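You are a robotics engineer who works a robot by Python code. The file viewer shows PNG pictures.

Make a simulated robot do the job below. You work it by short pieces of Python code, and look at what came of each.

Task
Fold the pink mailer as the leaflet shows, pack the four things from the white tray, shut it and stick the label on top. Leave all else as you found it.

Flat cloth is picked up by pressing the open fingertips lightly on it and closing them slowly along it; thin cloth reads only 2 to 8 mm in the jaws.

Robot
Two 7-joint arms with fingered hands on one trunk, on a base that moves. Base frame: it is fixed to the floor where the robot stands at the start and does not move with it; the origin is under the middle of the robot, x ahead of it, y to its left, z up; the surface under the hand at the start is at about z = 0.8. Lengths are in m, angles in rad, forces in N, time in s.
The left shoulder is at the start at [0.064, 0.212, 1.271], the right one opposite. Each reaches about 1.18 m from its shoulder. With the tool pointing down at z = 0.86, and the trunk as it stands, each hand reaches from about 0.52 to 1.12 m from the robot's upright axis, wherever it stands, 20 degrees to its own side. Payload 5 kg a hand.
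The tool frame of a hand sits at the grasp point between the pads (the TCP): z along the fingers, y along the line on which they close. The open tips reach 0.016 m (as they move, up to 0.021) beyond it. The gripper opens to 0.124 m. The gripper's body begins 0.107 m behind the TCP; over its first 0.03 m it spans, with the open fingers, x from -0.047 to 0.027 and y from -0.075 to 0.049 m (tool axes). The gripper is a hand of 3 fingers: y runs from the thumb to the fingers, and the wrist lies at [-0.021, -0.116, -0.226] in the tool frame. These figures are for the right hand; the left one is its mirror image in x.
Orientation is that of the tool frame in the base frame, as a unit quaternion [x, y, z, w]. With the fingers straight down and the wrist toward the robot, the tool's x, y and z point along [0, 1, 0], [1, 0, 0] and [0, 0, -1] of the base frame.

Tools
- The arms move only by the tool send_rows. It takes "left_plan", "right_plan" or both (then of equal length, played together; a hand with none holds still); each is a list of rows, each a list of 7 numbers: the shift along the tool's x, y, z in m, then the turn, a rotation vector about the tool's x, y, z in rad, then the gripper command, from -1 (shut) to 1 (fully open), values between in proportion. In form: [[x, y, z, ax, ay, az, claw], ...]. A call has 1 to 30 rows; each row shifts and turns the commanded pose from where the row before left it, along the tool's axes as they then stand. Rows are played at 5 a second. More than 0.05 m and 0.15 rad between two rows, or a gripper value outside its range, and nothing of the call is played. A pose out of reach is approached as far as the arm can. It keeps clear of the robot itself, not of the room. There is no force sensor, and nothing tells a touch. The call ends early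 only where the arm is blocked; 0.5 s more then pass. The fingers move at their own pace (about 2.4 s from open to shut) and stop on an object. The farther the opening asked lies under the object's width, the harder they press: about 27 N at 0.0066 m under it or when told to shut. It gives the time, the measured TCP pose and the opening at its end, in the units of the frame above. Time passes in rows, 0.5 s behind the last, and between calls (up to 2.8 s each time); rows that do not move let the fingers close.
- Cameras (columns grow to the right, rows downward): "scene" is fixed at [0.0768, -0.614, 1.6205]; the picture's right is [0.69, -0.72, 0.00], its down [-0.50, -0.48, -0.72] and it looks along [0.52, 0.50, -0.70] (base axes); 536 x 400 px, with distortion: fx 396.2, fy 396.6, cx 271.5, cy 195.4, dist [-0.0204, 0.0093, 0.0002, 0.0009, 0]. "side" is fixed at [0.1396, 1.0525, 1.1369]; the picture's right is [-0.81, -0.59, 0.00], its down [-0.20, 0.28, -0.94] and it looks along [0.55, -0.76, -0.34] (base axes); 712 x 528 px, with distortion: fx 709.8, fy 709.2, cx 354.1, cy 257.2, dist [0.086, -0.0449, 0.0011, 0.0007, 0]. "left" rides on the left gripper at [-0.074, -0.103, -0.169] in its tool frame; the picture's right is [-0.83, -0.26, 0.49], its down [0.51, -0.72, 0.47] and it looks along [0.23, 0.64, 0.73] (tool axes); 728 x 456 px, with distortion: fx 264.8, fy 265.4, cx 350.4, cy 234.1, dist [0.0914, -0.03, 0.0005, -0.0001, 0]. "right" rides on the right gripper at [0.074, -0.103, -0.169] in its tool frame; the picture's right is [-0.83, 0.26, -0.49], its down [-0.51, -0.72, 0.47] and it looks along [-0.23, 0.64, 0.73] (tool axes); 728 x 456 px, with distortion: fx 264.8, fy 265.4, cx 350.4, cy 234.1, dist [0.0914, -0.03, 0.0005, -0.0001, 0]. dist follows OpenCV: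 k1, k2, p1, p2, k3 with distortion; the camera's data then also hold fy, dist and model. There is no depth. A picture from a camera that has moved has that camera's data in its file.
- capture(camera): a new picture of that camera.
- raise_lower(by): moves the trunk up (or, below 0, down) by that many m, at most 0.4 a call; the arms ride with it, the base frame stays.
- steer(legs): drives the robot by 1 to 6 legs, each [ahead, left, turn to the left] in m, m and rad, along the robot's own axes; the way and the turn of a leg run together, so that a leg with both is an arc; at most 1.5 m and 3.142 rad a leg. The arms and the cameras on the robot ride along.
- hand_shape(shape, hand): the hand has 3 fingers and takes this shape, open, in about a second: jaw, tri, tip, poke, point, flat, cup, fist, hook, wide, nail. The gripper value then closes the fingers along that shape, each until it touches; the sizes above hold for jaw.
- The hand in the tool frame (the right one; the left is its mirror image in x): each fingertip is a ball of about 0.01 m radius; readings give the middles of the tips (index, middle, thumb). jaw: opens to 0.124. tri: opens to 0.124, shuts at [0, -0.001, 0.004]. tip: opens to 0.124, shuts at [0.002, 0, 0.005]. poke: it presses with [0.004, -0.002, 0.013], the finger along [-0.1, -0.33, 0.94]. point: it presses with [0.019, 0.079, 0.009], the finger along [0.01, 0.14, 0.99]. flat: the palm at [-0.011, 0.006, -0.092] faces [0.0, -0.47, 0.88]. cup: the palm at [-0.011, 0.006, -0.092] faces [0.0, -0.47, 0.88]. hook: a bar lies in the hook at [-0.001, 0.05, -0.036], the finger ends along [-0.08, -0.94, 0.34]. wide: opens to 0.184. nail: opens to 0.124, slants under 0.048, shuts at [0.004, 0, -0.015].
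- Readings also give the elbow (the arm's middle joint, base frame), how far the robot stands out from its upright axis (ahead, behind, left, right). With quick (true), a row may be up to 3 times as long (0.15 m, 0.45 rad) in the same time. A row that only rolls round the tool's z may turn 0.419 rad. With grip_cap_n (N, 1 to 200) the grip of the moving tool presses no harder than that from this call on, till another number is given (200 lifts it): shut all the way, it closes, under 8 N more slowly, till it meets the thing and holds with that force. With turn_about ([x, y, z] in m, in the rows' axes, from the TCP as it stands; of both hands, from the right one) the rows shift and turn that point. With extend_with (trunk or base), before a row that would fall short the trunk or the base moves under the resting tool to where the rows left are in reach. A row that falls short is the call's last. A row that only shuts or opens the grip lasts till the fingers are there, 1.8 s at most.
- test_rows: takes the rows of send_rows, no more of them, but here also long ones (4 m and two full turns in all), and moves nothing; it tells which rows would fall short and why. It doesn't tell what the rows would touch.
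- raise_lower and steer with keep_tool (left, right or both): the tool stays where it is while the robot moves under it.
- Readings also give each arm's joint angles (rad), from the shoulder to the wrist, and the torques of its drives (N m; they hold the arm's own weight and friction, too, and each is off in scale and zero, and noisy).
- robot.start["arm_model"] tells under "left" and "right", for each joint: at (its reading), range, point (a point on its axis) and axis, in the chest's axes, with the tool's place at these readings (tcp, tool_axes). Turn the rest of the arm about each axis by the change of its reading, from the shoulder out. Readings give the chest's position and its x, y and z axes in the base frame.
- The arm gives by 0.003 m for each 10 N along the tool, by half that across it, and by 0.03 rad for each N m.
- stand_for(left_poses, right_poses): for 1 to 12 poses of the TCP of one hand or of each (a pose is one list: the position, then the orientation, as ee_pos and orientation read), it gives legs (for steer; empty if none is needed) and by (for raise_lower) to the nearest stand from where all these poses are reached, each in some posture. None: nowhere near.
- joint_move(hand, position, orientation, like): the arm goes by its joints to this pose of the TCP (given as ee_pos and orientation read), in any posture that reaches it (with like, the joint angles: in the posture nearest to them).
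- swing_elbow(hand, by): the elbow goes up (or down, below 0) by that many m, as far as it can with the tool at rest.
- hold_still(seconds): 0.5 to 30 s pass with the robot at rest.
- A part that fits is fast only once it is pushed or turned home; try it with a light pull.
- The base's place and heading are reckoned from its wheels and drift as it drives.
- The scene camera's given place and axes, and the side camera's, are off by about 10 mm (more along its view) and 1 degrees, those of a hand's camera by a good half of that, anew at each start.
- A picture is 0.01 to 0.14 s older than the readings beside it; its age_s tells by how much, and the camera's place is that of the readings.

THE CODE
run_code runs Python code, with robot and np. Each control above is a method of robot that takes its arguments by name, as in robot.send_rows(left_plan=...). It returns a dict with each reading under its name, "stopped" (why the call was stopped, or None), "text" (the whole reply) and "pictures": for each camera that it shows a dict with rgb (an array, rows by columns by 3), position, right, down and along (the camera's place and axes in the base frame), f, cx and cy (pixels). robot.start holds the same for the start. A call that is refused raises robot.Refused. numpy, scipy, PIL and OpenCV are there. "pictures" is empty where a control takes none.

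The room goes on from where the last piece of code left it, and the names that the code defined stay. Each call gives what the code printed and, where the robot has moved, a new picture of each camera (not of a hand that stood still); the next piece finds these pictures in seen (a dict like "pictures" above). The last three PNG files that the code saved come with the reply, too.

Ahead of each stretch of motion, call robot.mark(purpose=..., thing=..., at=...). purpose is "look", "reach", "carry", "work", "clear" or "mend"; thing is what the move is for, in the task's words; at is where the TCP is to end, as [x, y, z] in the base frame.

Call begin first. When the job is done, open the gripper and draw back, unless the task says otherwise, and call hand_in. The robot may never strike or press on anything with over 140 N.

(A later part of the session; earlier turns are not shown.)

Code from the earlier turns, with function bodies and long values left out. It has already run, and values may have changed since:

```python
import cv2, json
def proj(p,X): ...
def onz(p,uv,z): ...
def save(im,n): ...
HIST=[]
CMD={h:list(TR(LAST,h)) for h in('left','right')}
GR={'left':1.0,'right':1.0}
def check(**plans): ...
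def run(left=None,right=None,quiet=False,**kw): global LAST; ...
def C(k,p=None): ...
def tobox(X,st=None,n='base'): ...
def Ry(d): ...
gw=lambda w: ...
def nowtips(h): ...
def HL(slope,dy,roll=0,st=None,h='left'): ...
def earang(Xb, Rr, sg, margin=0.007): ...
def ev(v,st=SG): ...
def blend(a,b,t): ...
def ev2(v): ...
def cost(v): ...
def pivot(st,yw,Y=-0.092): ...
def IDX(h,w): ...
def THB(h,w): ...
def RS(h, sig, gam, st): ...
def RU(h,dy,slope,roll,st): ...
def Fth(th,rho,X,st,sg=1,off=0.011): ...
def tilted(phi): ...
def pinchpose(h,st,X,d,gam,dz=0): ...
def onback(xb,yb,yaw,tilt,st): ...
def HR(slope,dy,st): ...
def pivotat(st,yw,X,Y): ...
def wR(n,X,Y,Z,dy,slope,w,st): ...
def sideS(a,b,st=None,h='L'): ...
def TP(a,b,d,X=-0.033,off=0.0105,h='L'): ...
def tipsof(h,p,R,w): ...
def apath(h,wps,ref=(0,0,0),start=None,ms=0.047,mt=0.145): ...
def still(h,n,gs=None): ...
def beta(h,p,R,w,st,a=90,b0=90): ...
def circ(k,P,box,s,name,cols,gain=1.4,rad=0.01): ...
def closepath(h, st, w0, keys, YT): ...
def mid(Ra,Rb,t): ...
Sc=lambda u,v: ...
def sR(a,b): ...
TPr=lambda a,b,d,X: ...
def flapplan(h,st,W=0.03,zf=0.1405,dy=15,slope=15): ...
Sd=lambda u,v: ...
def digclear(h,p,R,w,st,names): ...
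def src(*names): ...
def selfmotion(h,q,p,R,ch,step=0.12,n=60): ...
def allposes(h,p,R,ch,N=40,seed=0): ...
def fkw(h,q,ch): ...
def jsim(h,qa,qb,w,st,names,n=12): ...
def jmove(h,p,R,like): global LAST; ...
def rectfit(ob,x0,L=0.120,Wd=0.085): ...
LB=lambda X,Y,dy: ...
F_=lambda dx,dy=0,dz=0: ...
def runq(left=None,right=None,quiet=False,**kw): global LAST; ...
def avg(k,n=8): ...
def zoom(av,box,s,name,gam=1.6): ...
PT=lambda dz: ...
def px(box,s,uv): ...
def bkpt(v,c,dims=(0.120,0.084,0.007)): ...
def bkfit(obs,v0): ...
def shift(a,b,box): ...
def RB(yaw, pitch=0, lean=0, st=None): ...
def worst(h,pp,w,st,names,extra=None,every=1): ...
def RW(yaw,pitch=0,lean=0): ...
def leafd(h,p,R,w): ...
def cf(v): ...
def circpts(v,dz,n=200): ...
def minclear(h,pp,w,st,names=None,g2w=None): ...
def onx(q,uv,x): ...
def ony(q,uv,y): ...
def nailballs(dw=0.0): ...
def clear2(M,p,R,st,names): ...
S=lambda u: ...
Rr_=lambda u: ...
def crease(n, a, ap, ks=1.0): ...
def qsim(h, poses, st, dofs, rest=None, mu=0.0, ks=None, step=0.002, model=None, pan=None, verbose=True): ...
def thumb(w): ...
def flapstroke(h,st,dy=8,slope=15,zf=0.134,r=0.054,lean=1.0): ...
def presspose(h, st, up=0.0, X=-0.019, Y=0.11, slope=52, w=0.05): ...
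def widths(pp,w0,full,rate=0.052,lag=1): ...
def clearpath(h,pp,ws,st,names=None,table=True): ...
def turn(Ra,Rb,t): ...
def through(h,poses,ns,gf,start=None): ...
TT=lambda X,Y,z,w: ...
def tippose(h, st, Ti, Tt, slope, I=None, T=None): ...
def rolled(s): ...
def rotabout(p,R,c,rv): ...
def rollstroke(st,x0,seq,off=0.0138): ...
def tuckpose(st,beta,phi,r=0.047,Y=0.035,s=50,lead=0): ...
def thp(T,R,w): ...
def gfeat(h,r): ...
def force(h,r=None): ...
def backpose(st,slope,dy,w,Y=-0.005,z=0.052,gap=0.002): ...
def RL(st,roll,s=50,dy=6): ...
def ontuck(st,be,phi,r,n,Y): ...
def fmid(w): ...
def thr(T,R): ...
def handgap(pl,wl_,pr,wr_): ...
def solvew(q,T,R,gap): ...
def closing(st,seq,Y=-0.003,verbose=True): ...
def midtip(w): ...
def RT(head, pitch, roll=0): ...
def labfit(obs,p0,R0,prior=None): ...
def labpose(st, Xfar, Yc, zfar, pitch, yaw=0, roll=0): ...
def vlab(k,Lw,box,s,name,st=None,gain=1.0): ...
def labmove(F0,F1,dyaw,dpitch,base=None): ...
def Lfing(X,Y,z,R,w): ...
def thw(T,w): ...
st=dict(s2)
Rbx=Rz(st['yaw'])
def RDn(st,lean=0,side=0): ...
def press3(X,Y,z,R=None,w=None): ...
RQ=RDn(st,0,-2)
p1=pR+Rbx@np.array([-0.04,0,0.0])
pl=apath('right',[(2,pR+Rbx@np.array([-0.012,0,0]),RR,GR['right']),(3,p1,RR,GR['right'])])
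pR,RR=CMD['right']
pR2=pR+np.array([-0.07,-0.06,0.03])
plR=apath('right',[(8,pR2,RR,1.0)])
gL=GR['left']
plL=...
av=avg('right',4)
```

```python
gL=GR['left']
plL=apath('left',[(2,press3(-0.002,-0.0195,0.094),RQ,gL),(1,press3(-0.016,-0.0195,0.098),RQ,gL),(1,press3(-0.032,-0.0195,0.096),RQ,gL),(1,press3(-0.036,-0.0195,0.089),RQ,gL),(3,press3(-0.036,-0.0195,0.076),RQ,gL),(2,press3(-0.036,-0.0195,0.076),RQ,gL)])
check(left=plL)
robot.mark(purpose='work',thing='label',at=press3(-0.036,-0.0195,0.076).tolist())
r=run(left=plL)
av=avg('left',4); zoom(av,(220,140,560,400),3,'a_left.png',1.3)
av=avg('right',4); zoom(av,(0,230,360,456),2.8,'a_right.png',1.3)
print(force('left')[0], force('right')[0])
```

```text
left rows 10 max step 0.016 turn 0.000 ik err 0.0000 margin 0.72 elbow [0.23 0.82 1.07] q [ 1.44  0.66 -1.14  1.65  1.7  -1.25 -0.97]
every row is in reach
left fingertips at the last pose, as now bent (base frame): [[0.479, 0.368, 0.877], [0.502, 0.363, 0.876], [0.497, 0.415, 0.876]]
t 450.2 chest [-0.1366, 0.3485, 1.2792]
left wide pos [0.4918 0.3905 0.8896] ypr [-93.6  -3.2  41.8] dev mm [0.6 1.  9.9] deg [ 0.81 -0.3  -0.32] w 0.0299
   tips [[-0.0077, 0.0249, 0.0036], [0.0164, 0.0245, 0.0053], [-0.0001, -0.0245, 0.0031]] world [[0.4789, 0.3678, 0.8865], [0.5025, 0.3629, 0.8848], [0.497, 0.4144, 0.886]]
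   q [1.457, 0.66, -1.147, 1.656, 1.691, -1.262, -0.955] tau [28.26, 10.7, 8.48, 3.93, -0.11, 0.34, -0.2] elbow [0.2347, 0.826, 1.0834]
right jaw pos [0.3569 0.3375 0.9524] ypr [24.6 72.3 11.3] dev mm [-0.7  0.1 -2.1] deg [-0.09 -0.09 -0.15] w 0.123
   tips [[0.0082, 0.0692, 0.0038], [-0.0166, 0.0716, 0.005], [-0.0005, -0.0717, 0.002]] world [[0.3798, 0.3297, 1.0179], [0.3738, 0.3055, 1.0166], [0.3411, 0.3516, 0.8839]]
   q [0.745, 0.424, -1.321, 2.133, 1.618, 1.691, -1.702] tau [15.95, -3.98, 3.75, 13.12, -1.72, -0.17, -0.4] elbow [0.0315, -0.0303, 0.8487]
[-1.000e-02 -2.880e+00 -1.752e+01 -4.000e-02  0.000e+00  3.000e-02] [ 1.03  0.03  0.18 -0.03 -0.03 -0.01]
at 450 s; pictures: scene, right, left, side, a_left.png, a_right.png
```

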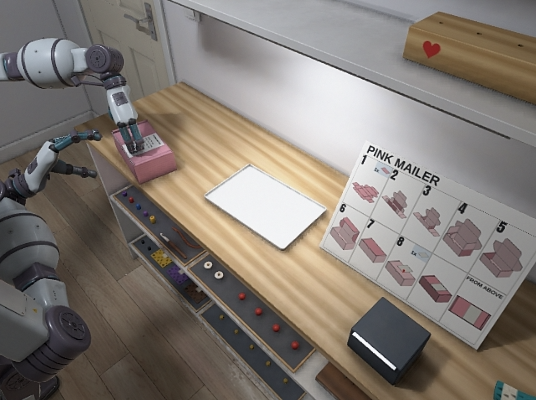

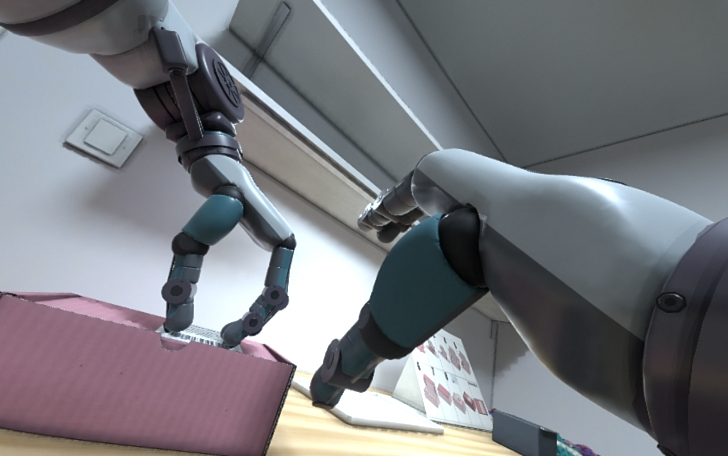

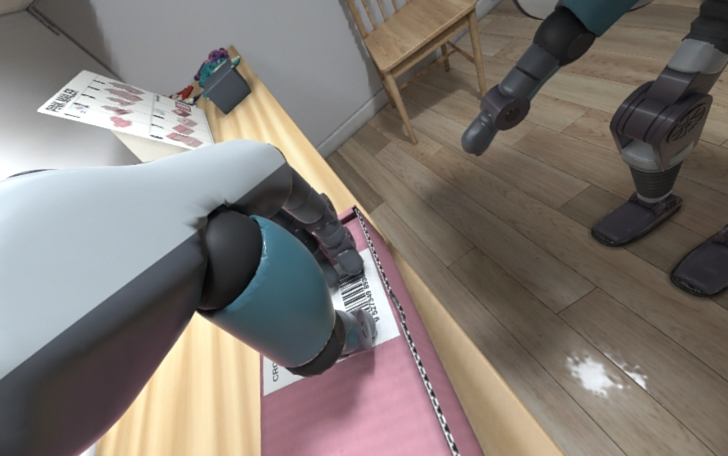

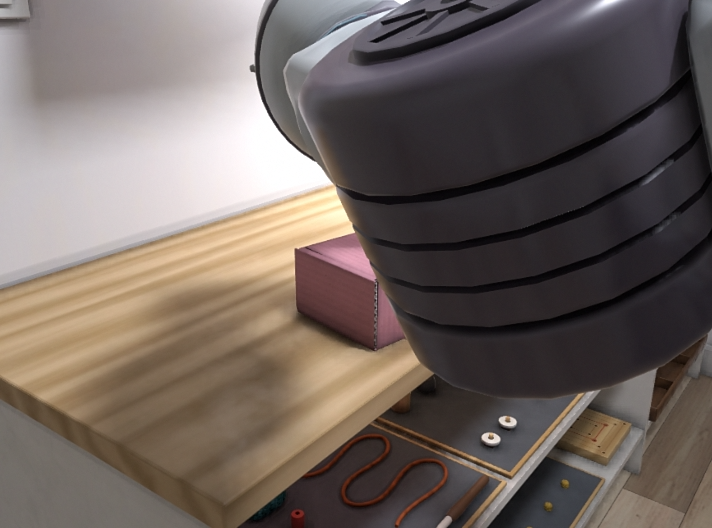

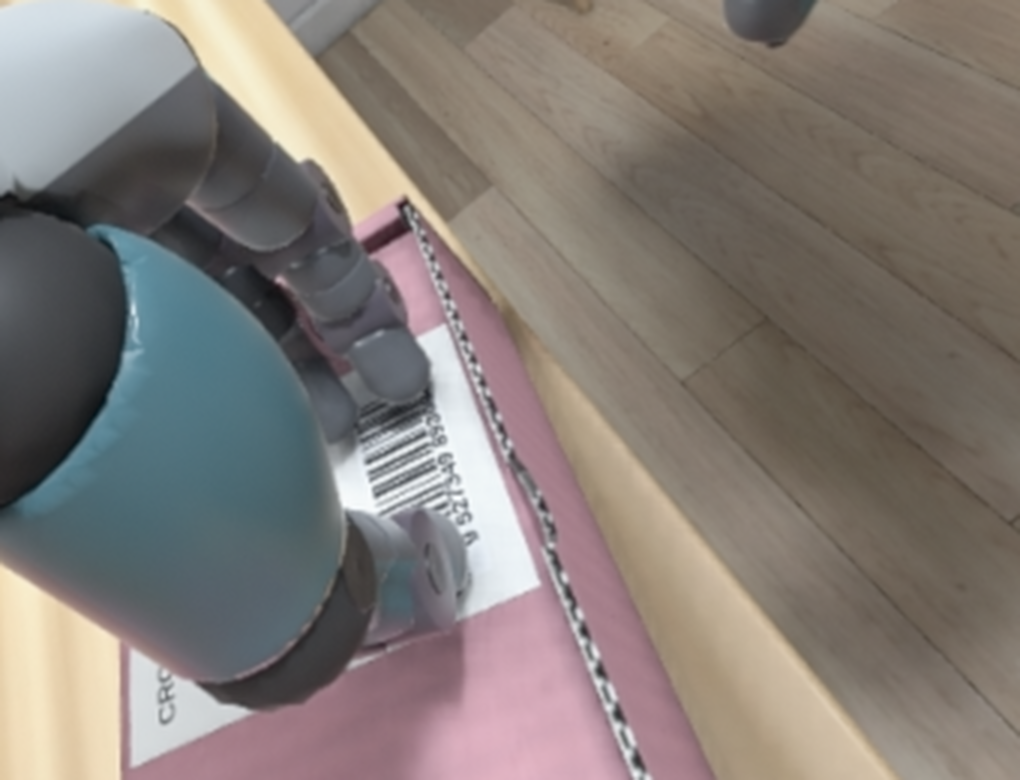

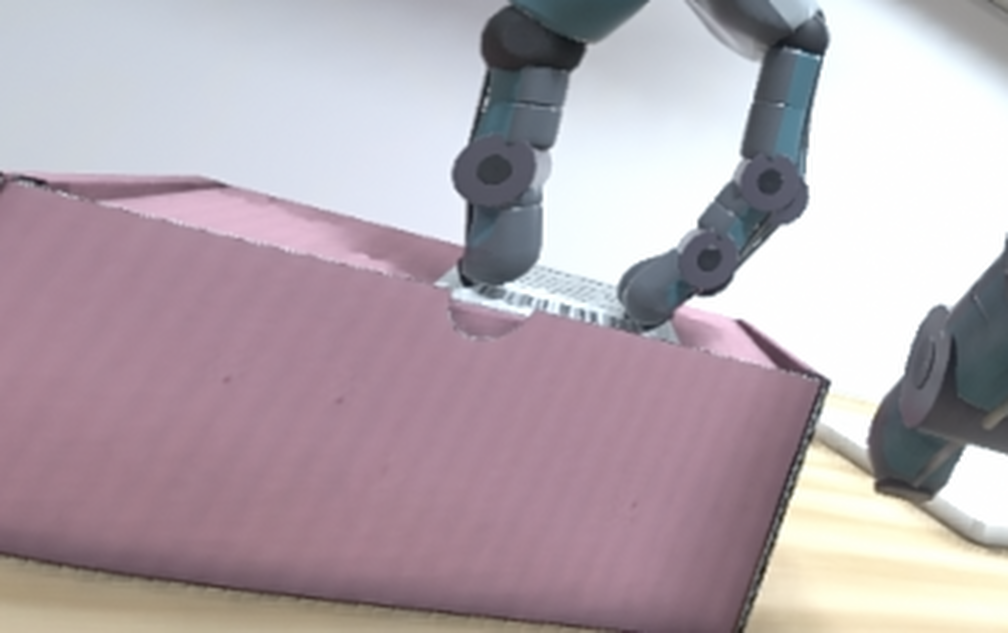

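```python
gL=GR['left']
pe=press3(-0.05,0.0,0.20)
plL=apath('left',[(2,press3(-0.036,-0.0195,0.096),RQ,gL),(2,press3(-0.038,-0.017,0.125),RQ,gw(0.06)),(5,pe,RQ,1.0)])
check(left=plL)
robot.mark(purpose='clear',thing='label',at=pe.tolist())
r=run(left=plL)
av=avg('left',6); zoom(av,(180,180,560,456),2.7,'a_left.png',1.2)
av=avg('right',6); zoom(av,(0,230,360,456),2.8,'a_right.png',1.3)
av=avg('scene',8); zoom(av,(90,100,200,200),8,'a_scene.png',1.2)
```

```text
left rows 9 max step 0.019 turn 0.000 ik err 0.0000 margin 0.65 elbow [0.24 0.85 1.13] q [ 1.58  0.72 -1.09  1.74  1.8  -1.35 -0.86]
every row is in reach
left fingertips at the last pose, as now bent (base frame): [[0.469, 0.39, 1.001], [0.493, 0.385, 1.0], [0.487, 0.435, 1.001]]
t 452.5 chest [-0.1337, 0.3478, 1.2787]
left wide pos [0.4818 0.4126 1.0048] ypr [-92.8  -2.3  41.5] dev mm [0.2 1.1 1.1] deg [ 0.16 -0.   -0.2 ] w 0.0729
   tips [[-0.009, 0.0482, 0.0047], [0.0159, 0.0479, 0.0047], [0.0002, -0.0486, 0.0043]] world [[0.4627, 0.3673, 1.0017], [0.4871, 0.3623, 1.0016], [0.4923, 0.4599, 0.9989]]
   q [1.562, 0.717, -1.065, 1.747, 1.791, -1.372, -0.859] tau [39.7, 10.58, 16.97, 4.56, 1.29, 0.85, 0.12] elbow [0.2392, 0.8504, 1.1262]
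right jaw pos [0.3593 0.337  0.9515] ypr [24.7 72.1 11.4] dev mm [ 1.7 -0.4 -3. ] deg [-0.03  0.14 -0.03] w 0.123
   tips [[0.0082, 0.0692, 0.0038], [-0.0166, 0.0716, 0.005], [-0.0005, -0.0717, 0.002]] world [[0.3825, 0.3292, 1.0169], [0.3765, 0.305, 1.0156], [0.3432, 0.3511, 0.883]]
   q [0.747, 0.422, -1.321, 2.136, 1.618, 1.691, -1.705] tau [14.02, -4.0, 3.67, 13.95, -1.71, 0.03, -0.41] elbow [0.035, -0.0296, 0.8468]
at 454 s; pictures: scene, left, side, a_left.png, a_right.png, a_scene.png
```

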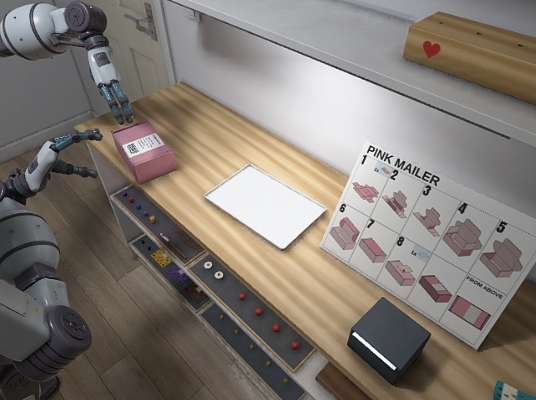

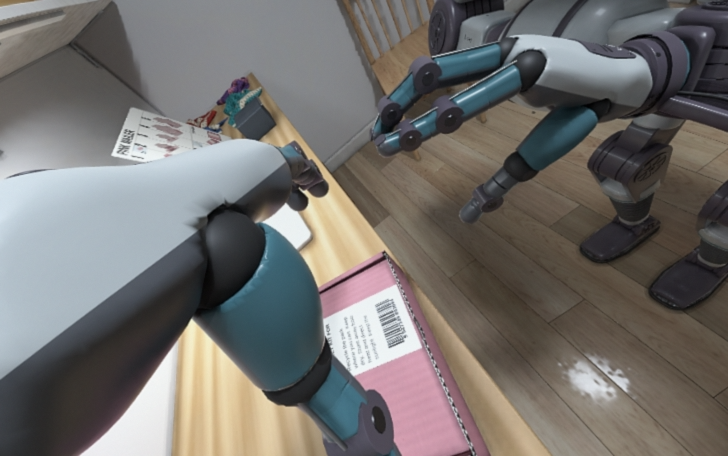

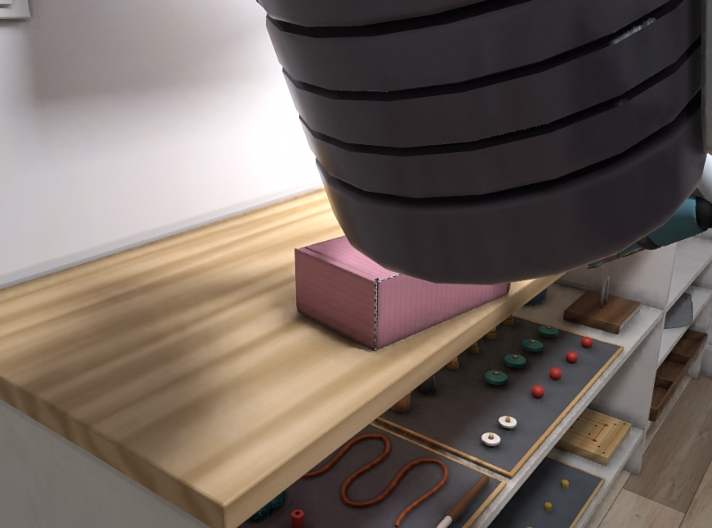

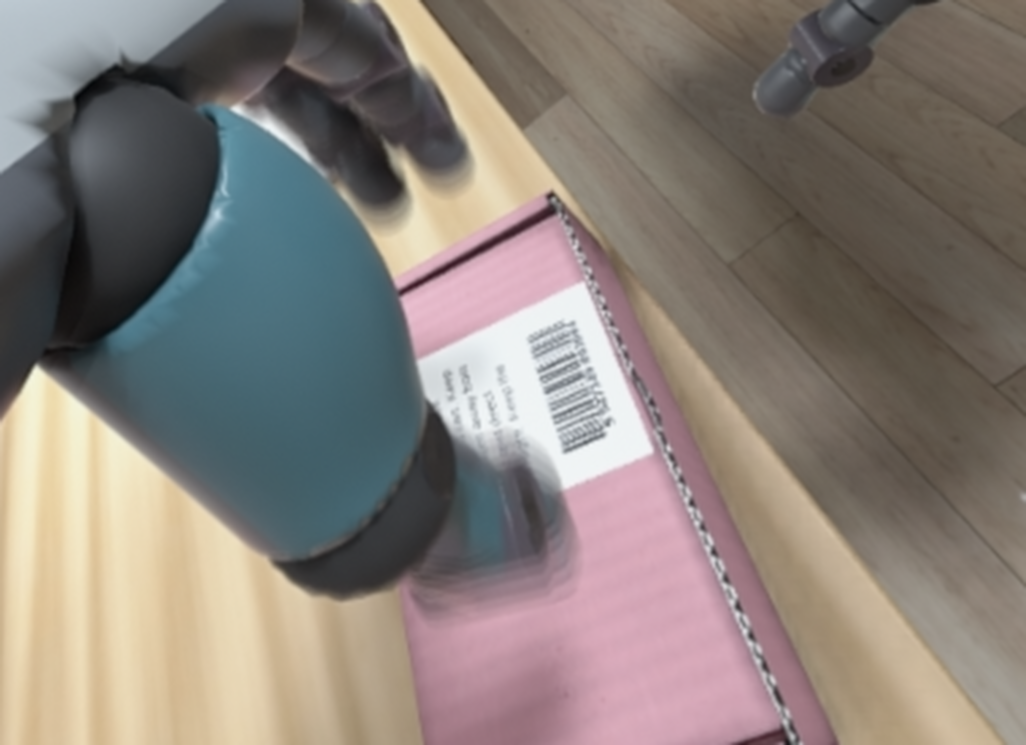

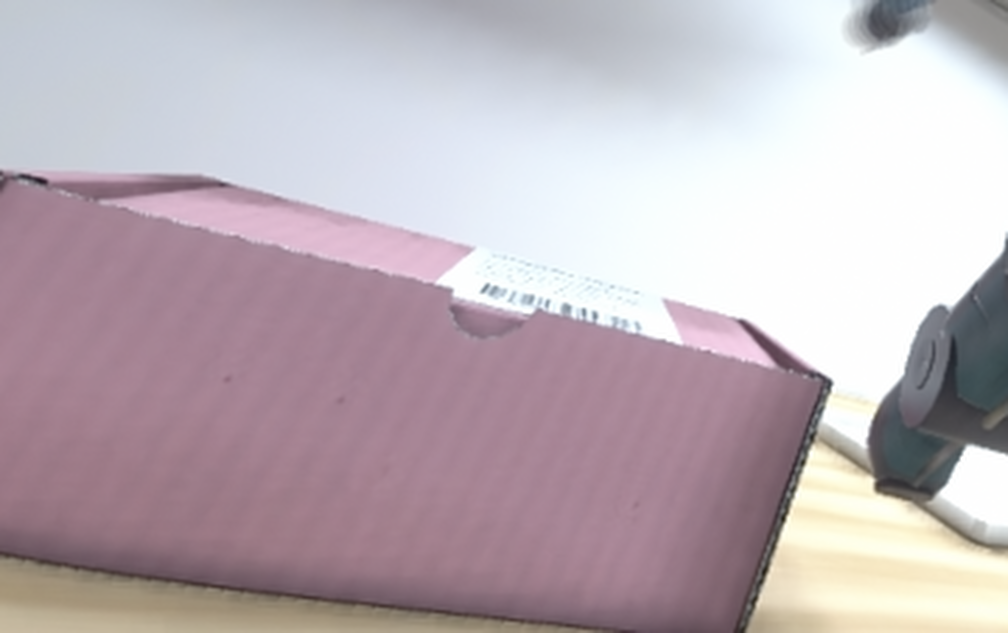

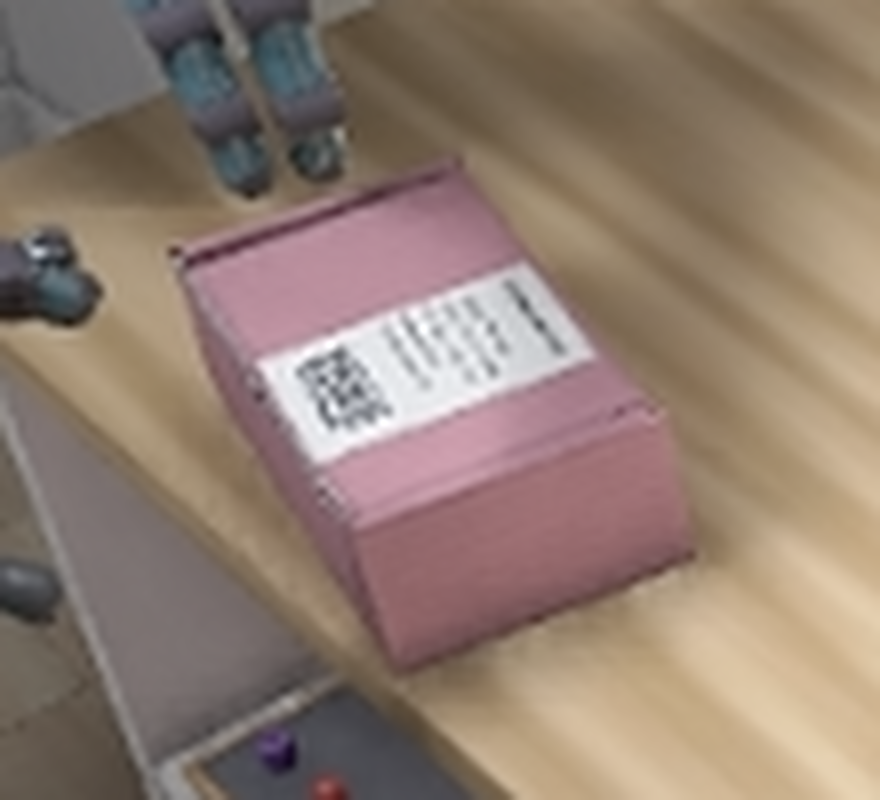

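```python
av=avg('scene',16)
src=np.float32([[362,143],[536,212],[478,350],[320,248]])
zoom(av,(310,135,536,360),4.5,'a_leaf.png',1.0)
s0=robot.start['pictures']['scene']['rgb']
both=np.concatenate([cv2.resize(s0,None,fx=1.6,fy=1.6,interpolation=cv2.INTER_LANCZOS4),cv2.resize(av.astype(np.uint8),None,fx=1.6,fy=1.6,interpolation=cv2.INTER_LANCZOS4)],0)
save(both,'a_cmp.png')
av=avg('left',6); zoom(av,(230,220,530,456),3.4,'a_left.png',1.1)
```

```text
at 454 s; pictures: a_leaf.png, a_cmp.png, a_left.png
```

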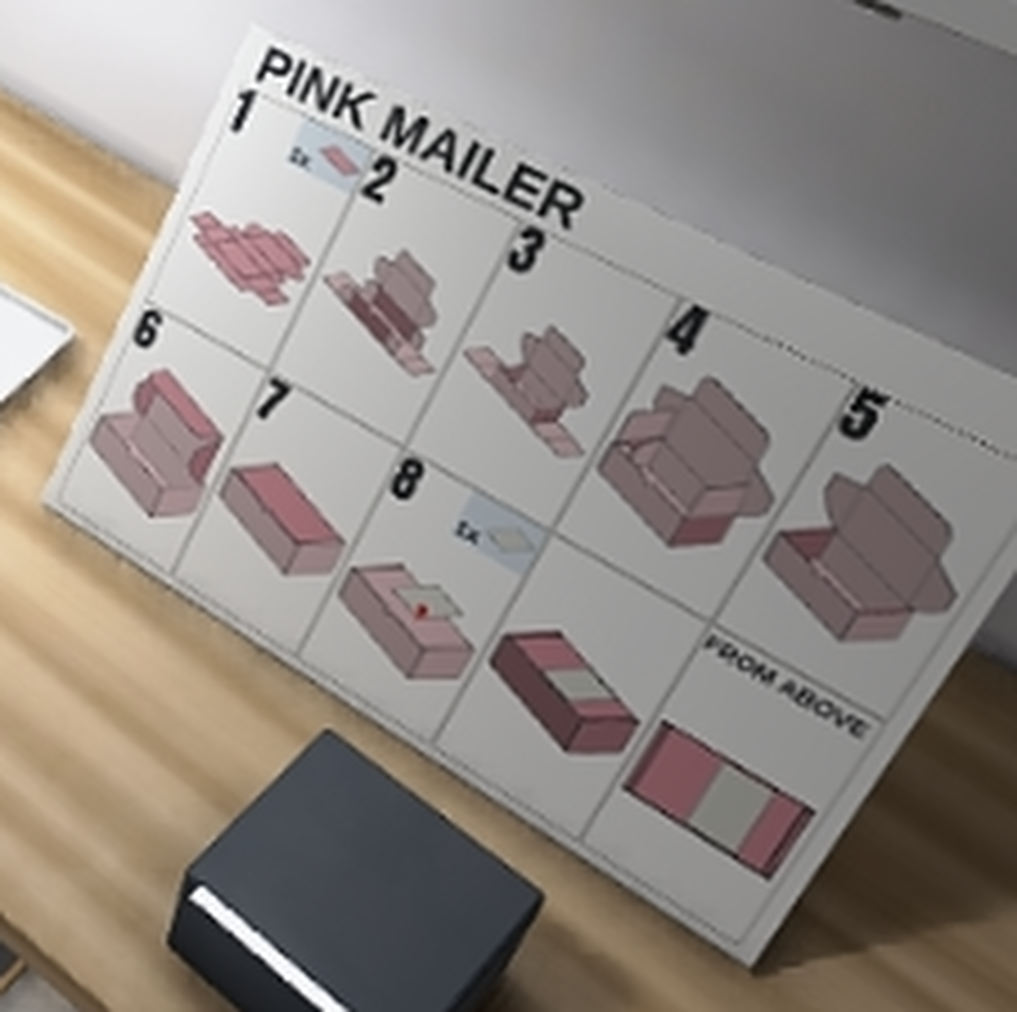

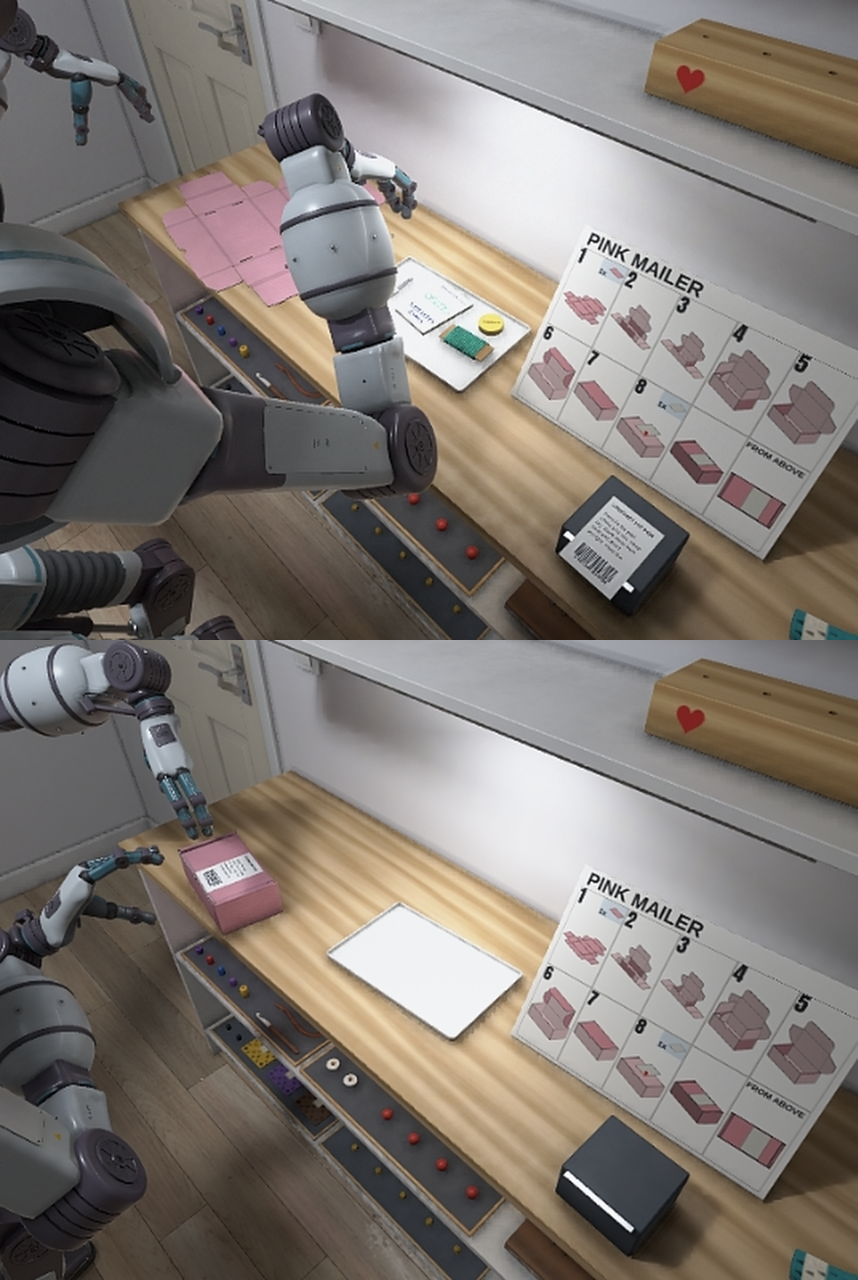

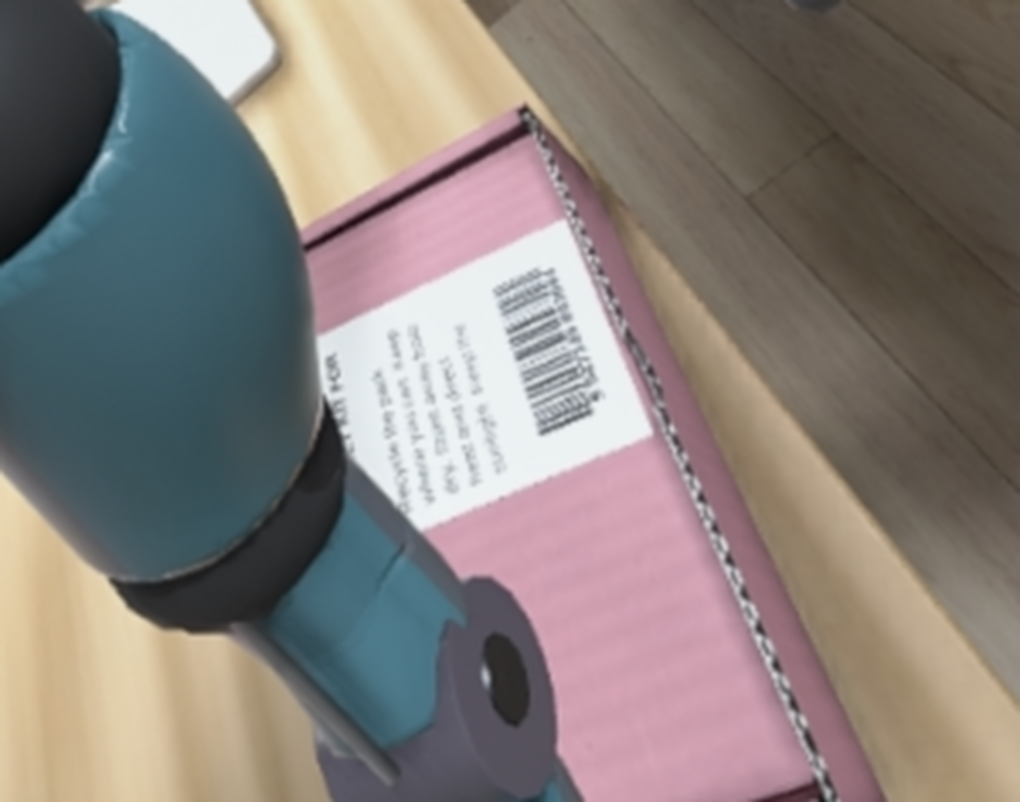

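```python
q=C('left'); Xs=onz(q,(597,378),0.0); print(Xs)
print(tobox(nowtips('left'),st), tobox(nowtips('right'),st))
cands=[]
for i,r in enumerate([robot.start]+HIST[:40]):
    for k,p in (r.get('pictures') or {}).items():
        try:
            qq=C(k,p); uv=np.ravel(proj(qq,np.array([np.ravel(Xs)])))
            d=(np.ravel(Xs)-np.array(p['position'])); cs=d@np.array(p['along'])/np.linalg.norm(d)
            H_,W_=p['rgb'].shape[:2]
            if cs>0.5 and 0<uv[0]<W_ and 0<uv[1]<H_: cands.append((i,k,uv.round(),p))
        except Exception as e: err=e
print([(c[0],c[1],c[2].tolist()) for c in cands][:40])
```

```text
[[0.22655648 0.50046896 0.        ]]
[[-0.06077319 -0.09877564  0.22575   ]
 [-0.0360489  -0.09961808  0.22475   ]
 [-0.0517282   0.10258024  0.21775   ]] [[-0.13215294 -0.09974095  0.21775   ]
 [-0.13299538 -0.12446523  0.21575   ]
 [-0.17489454 -0.08639345  0.08375   ]]
[(0, 'scene', [116.0, 322.0])]
at 454 s; pictures: scene, side
```

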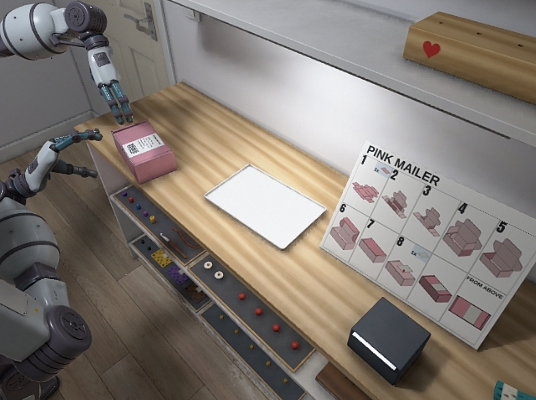

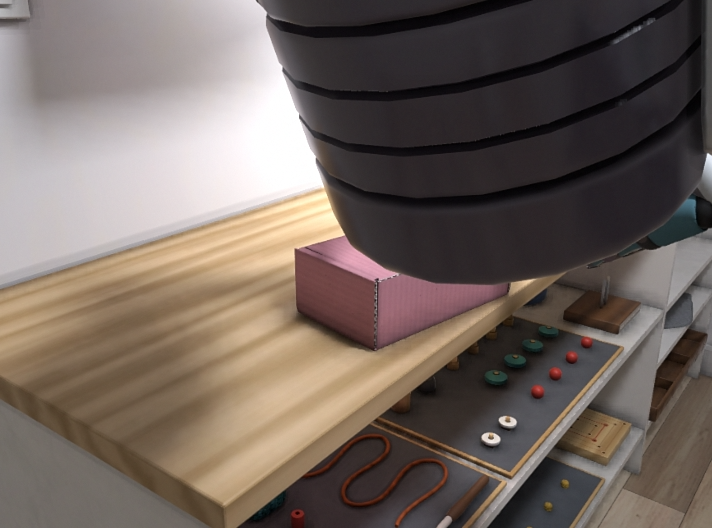

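Request:
hand_in()

```text
Handed in.
```

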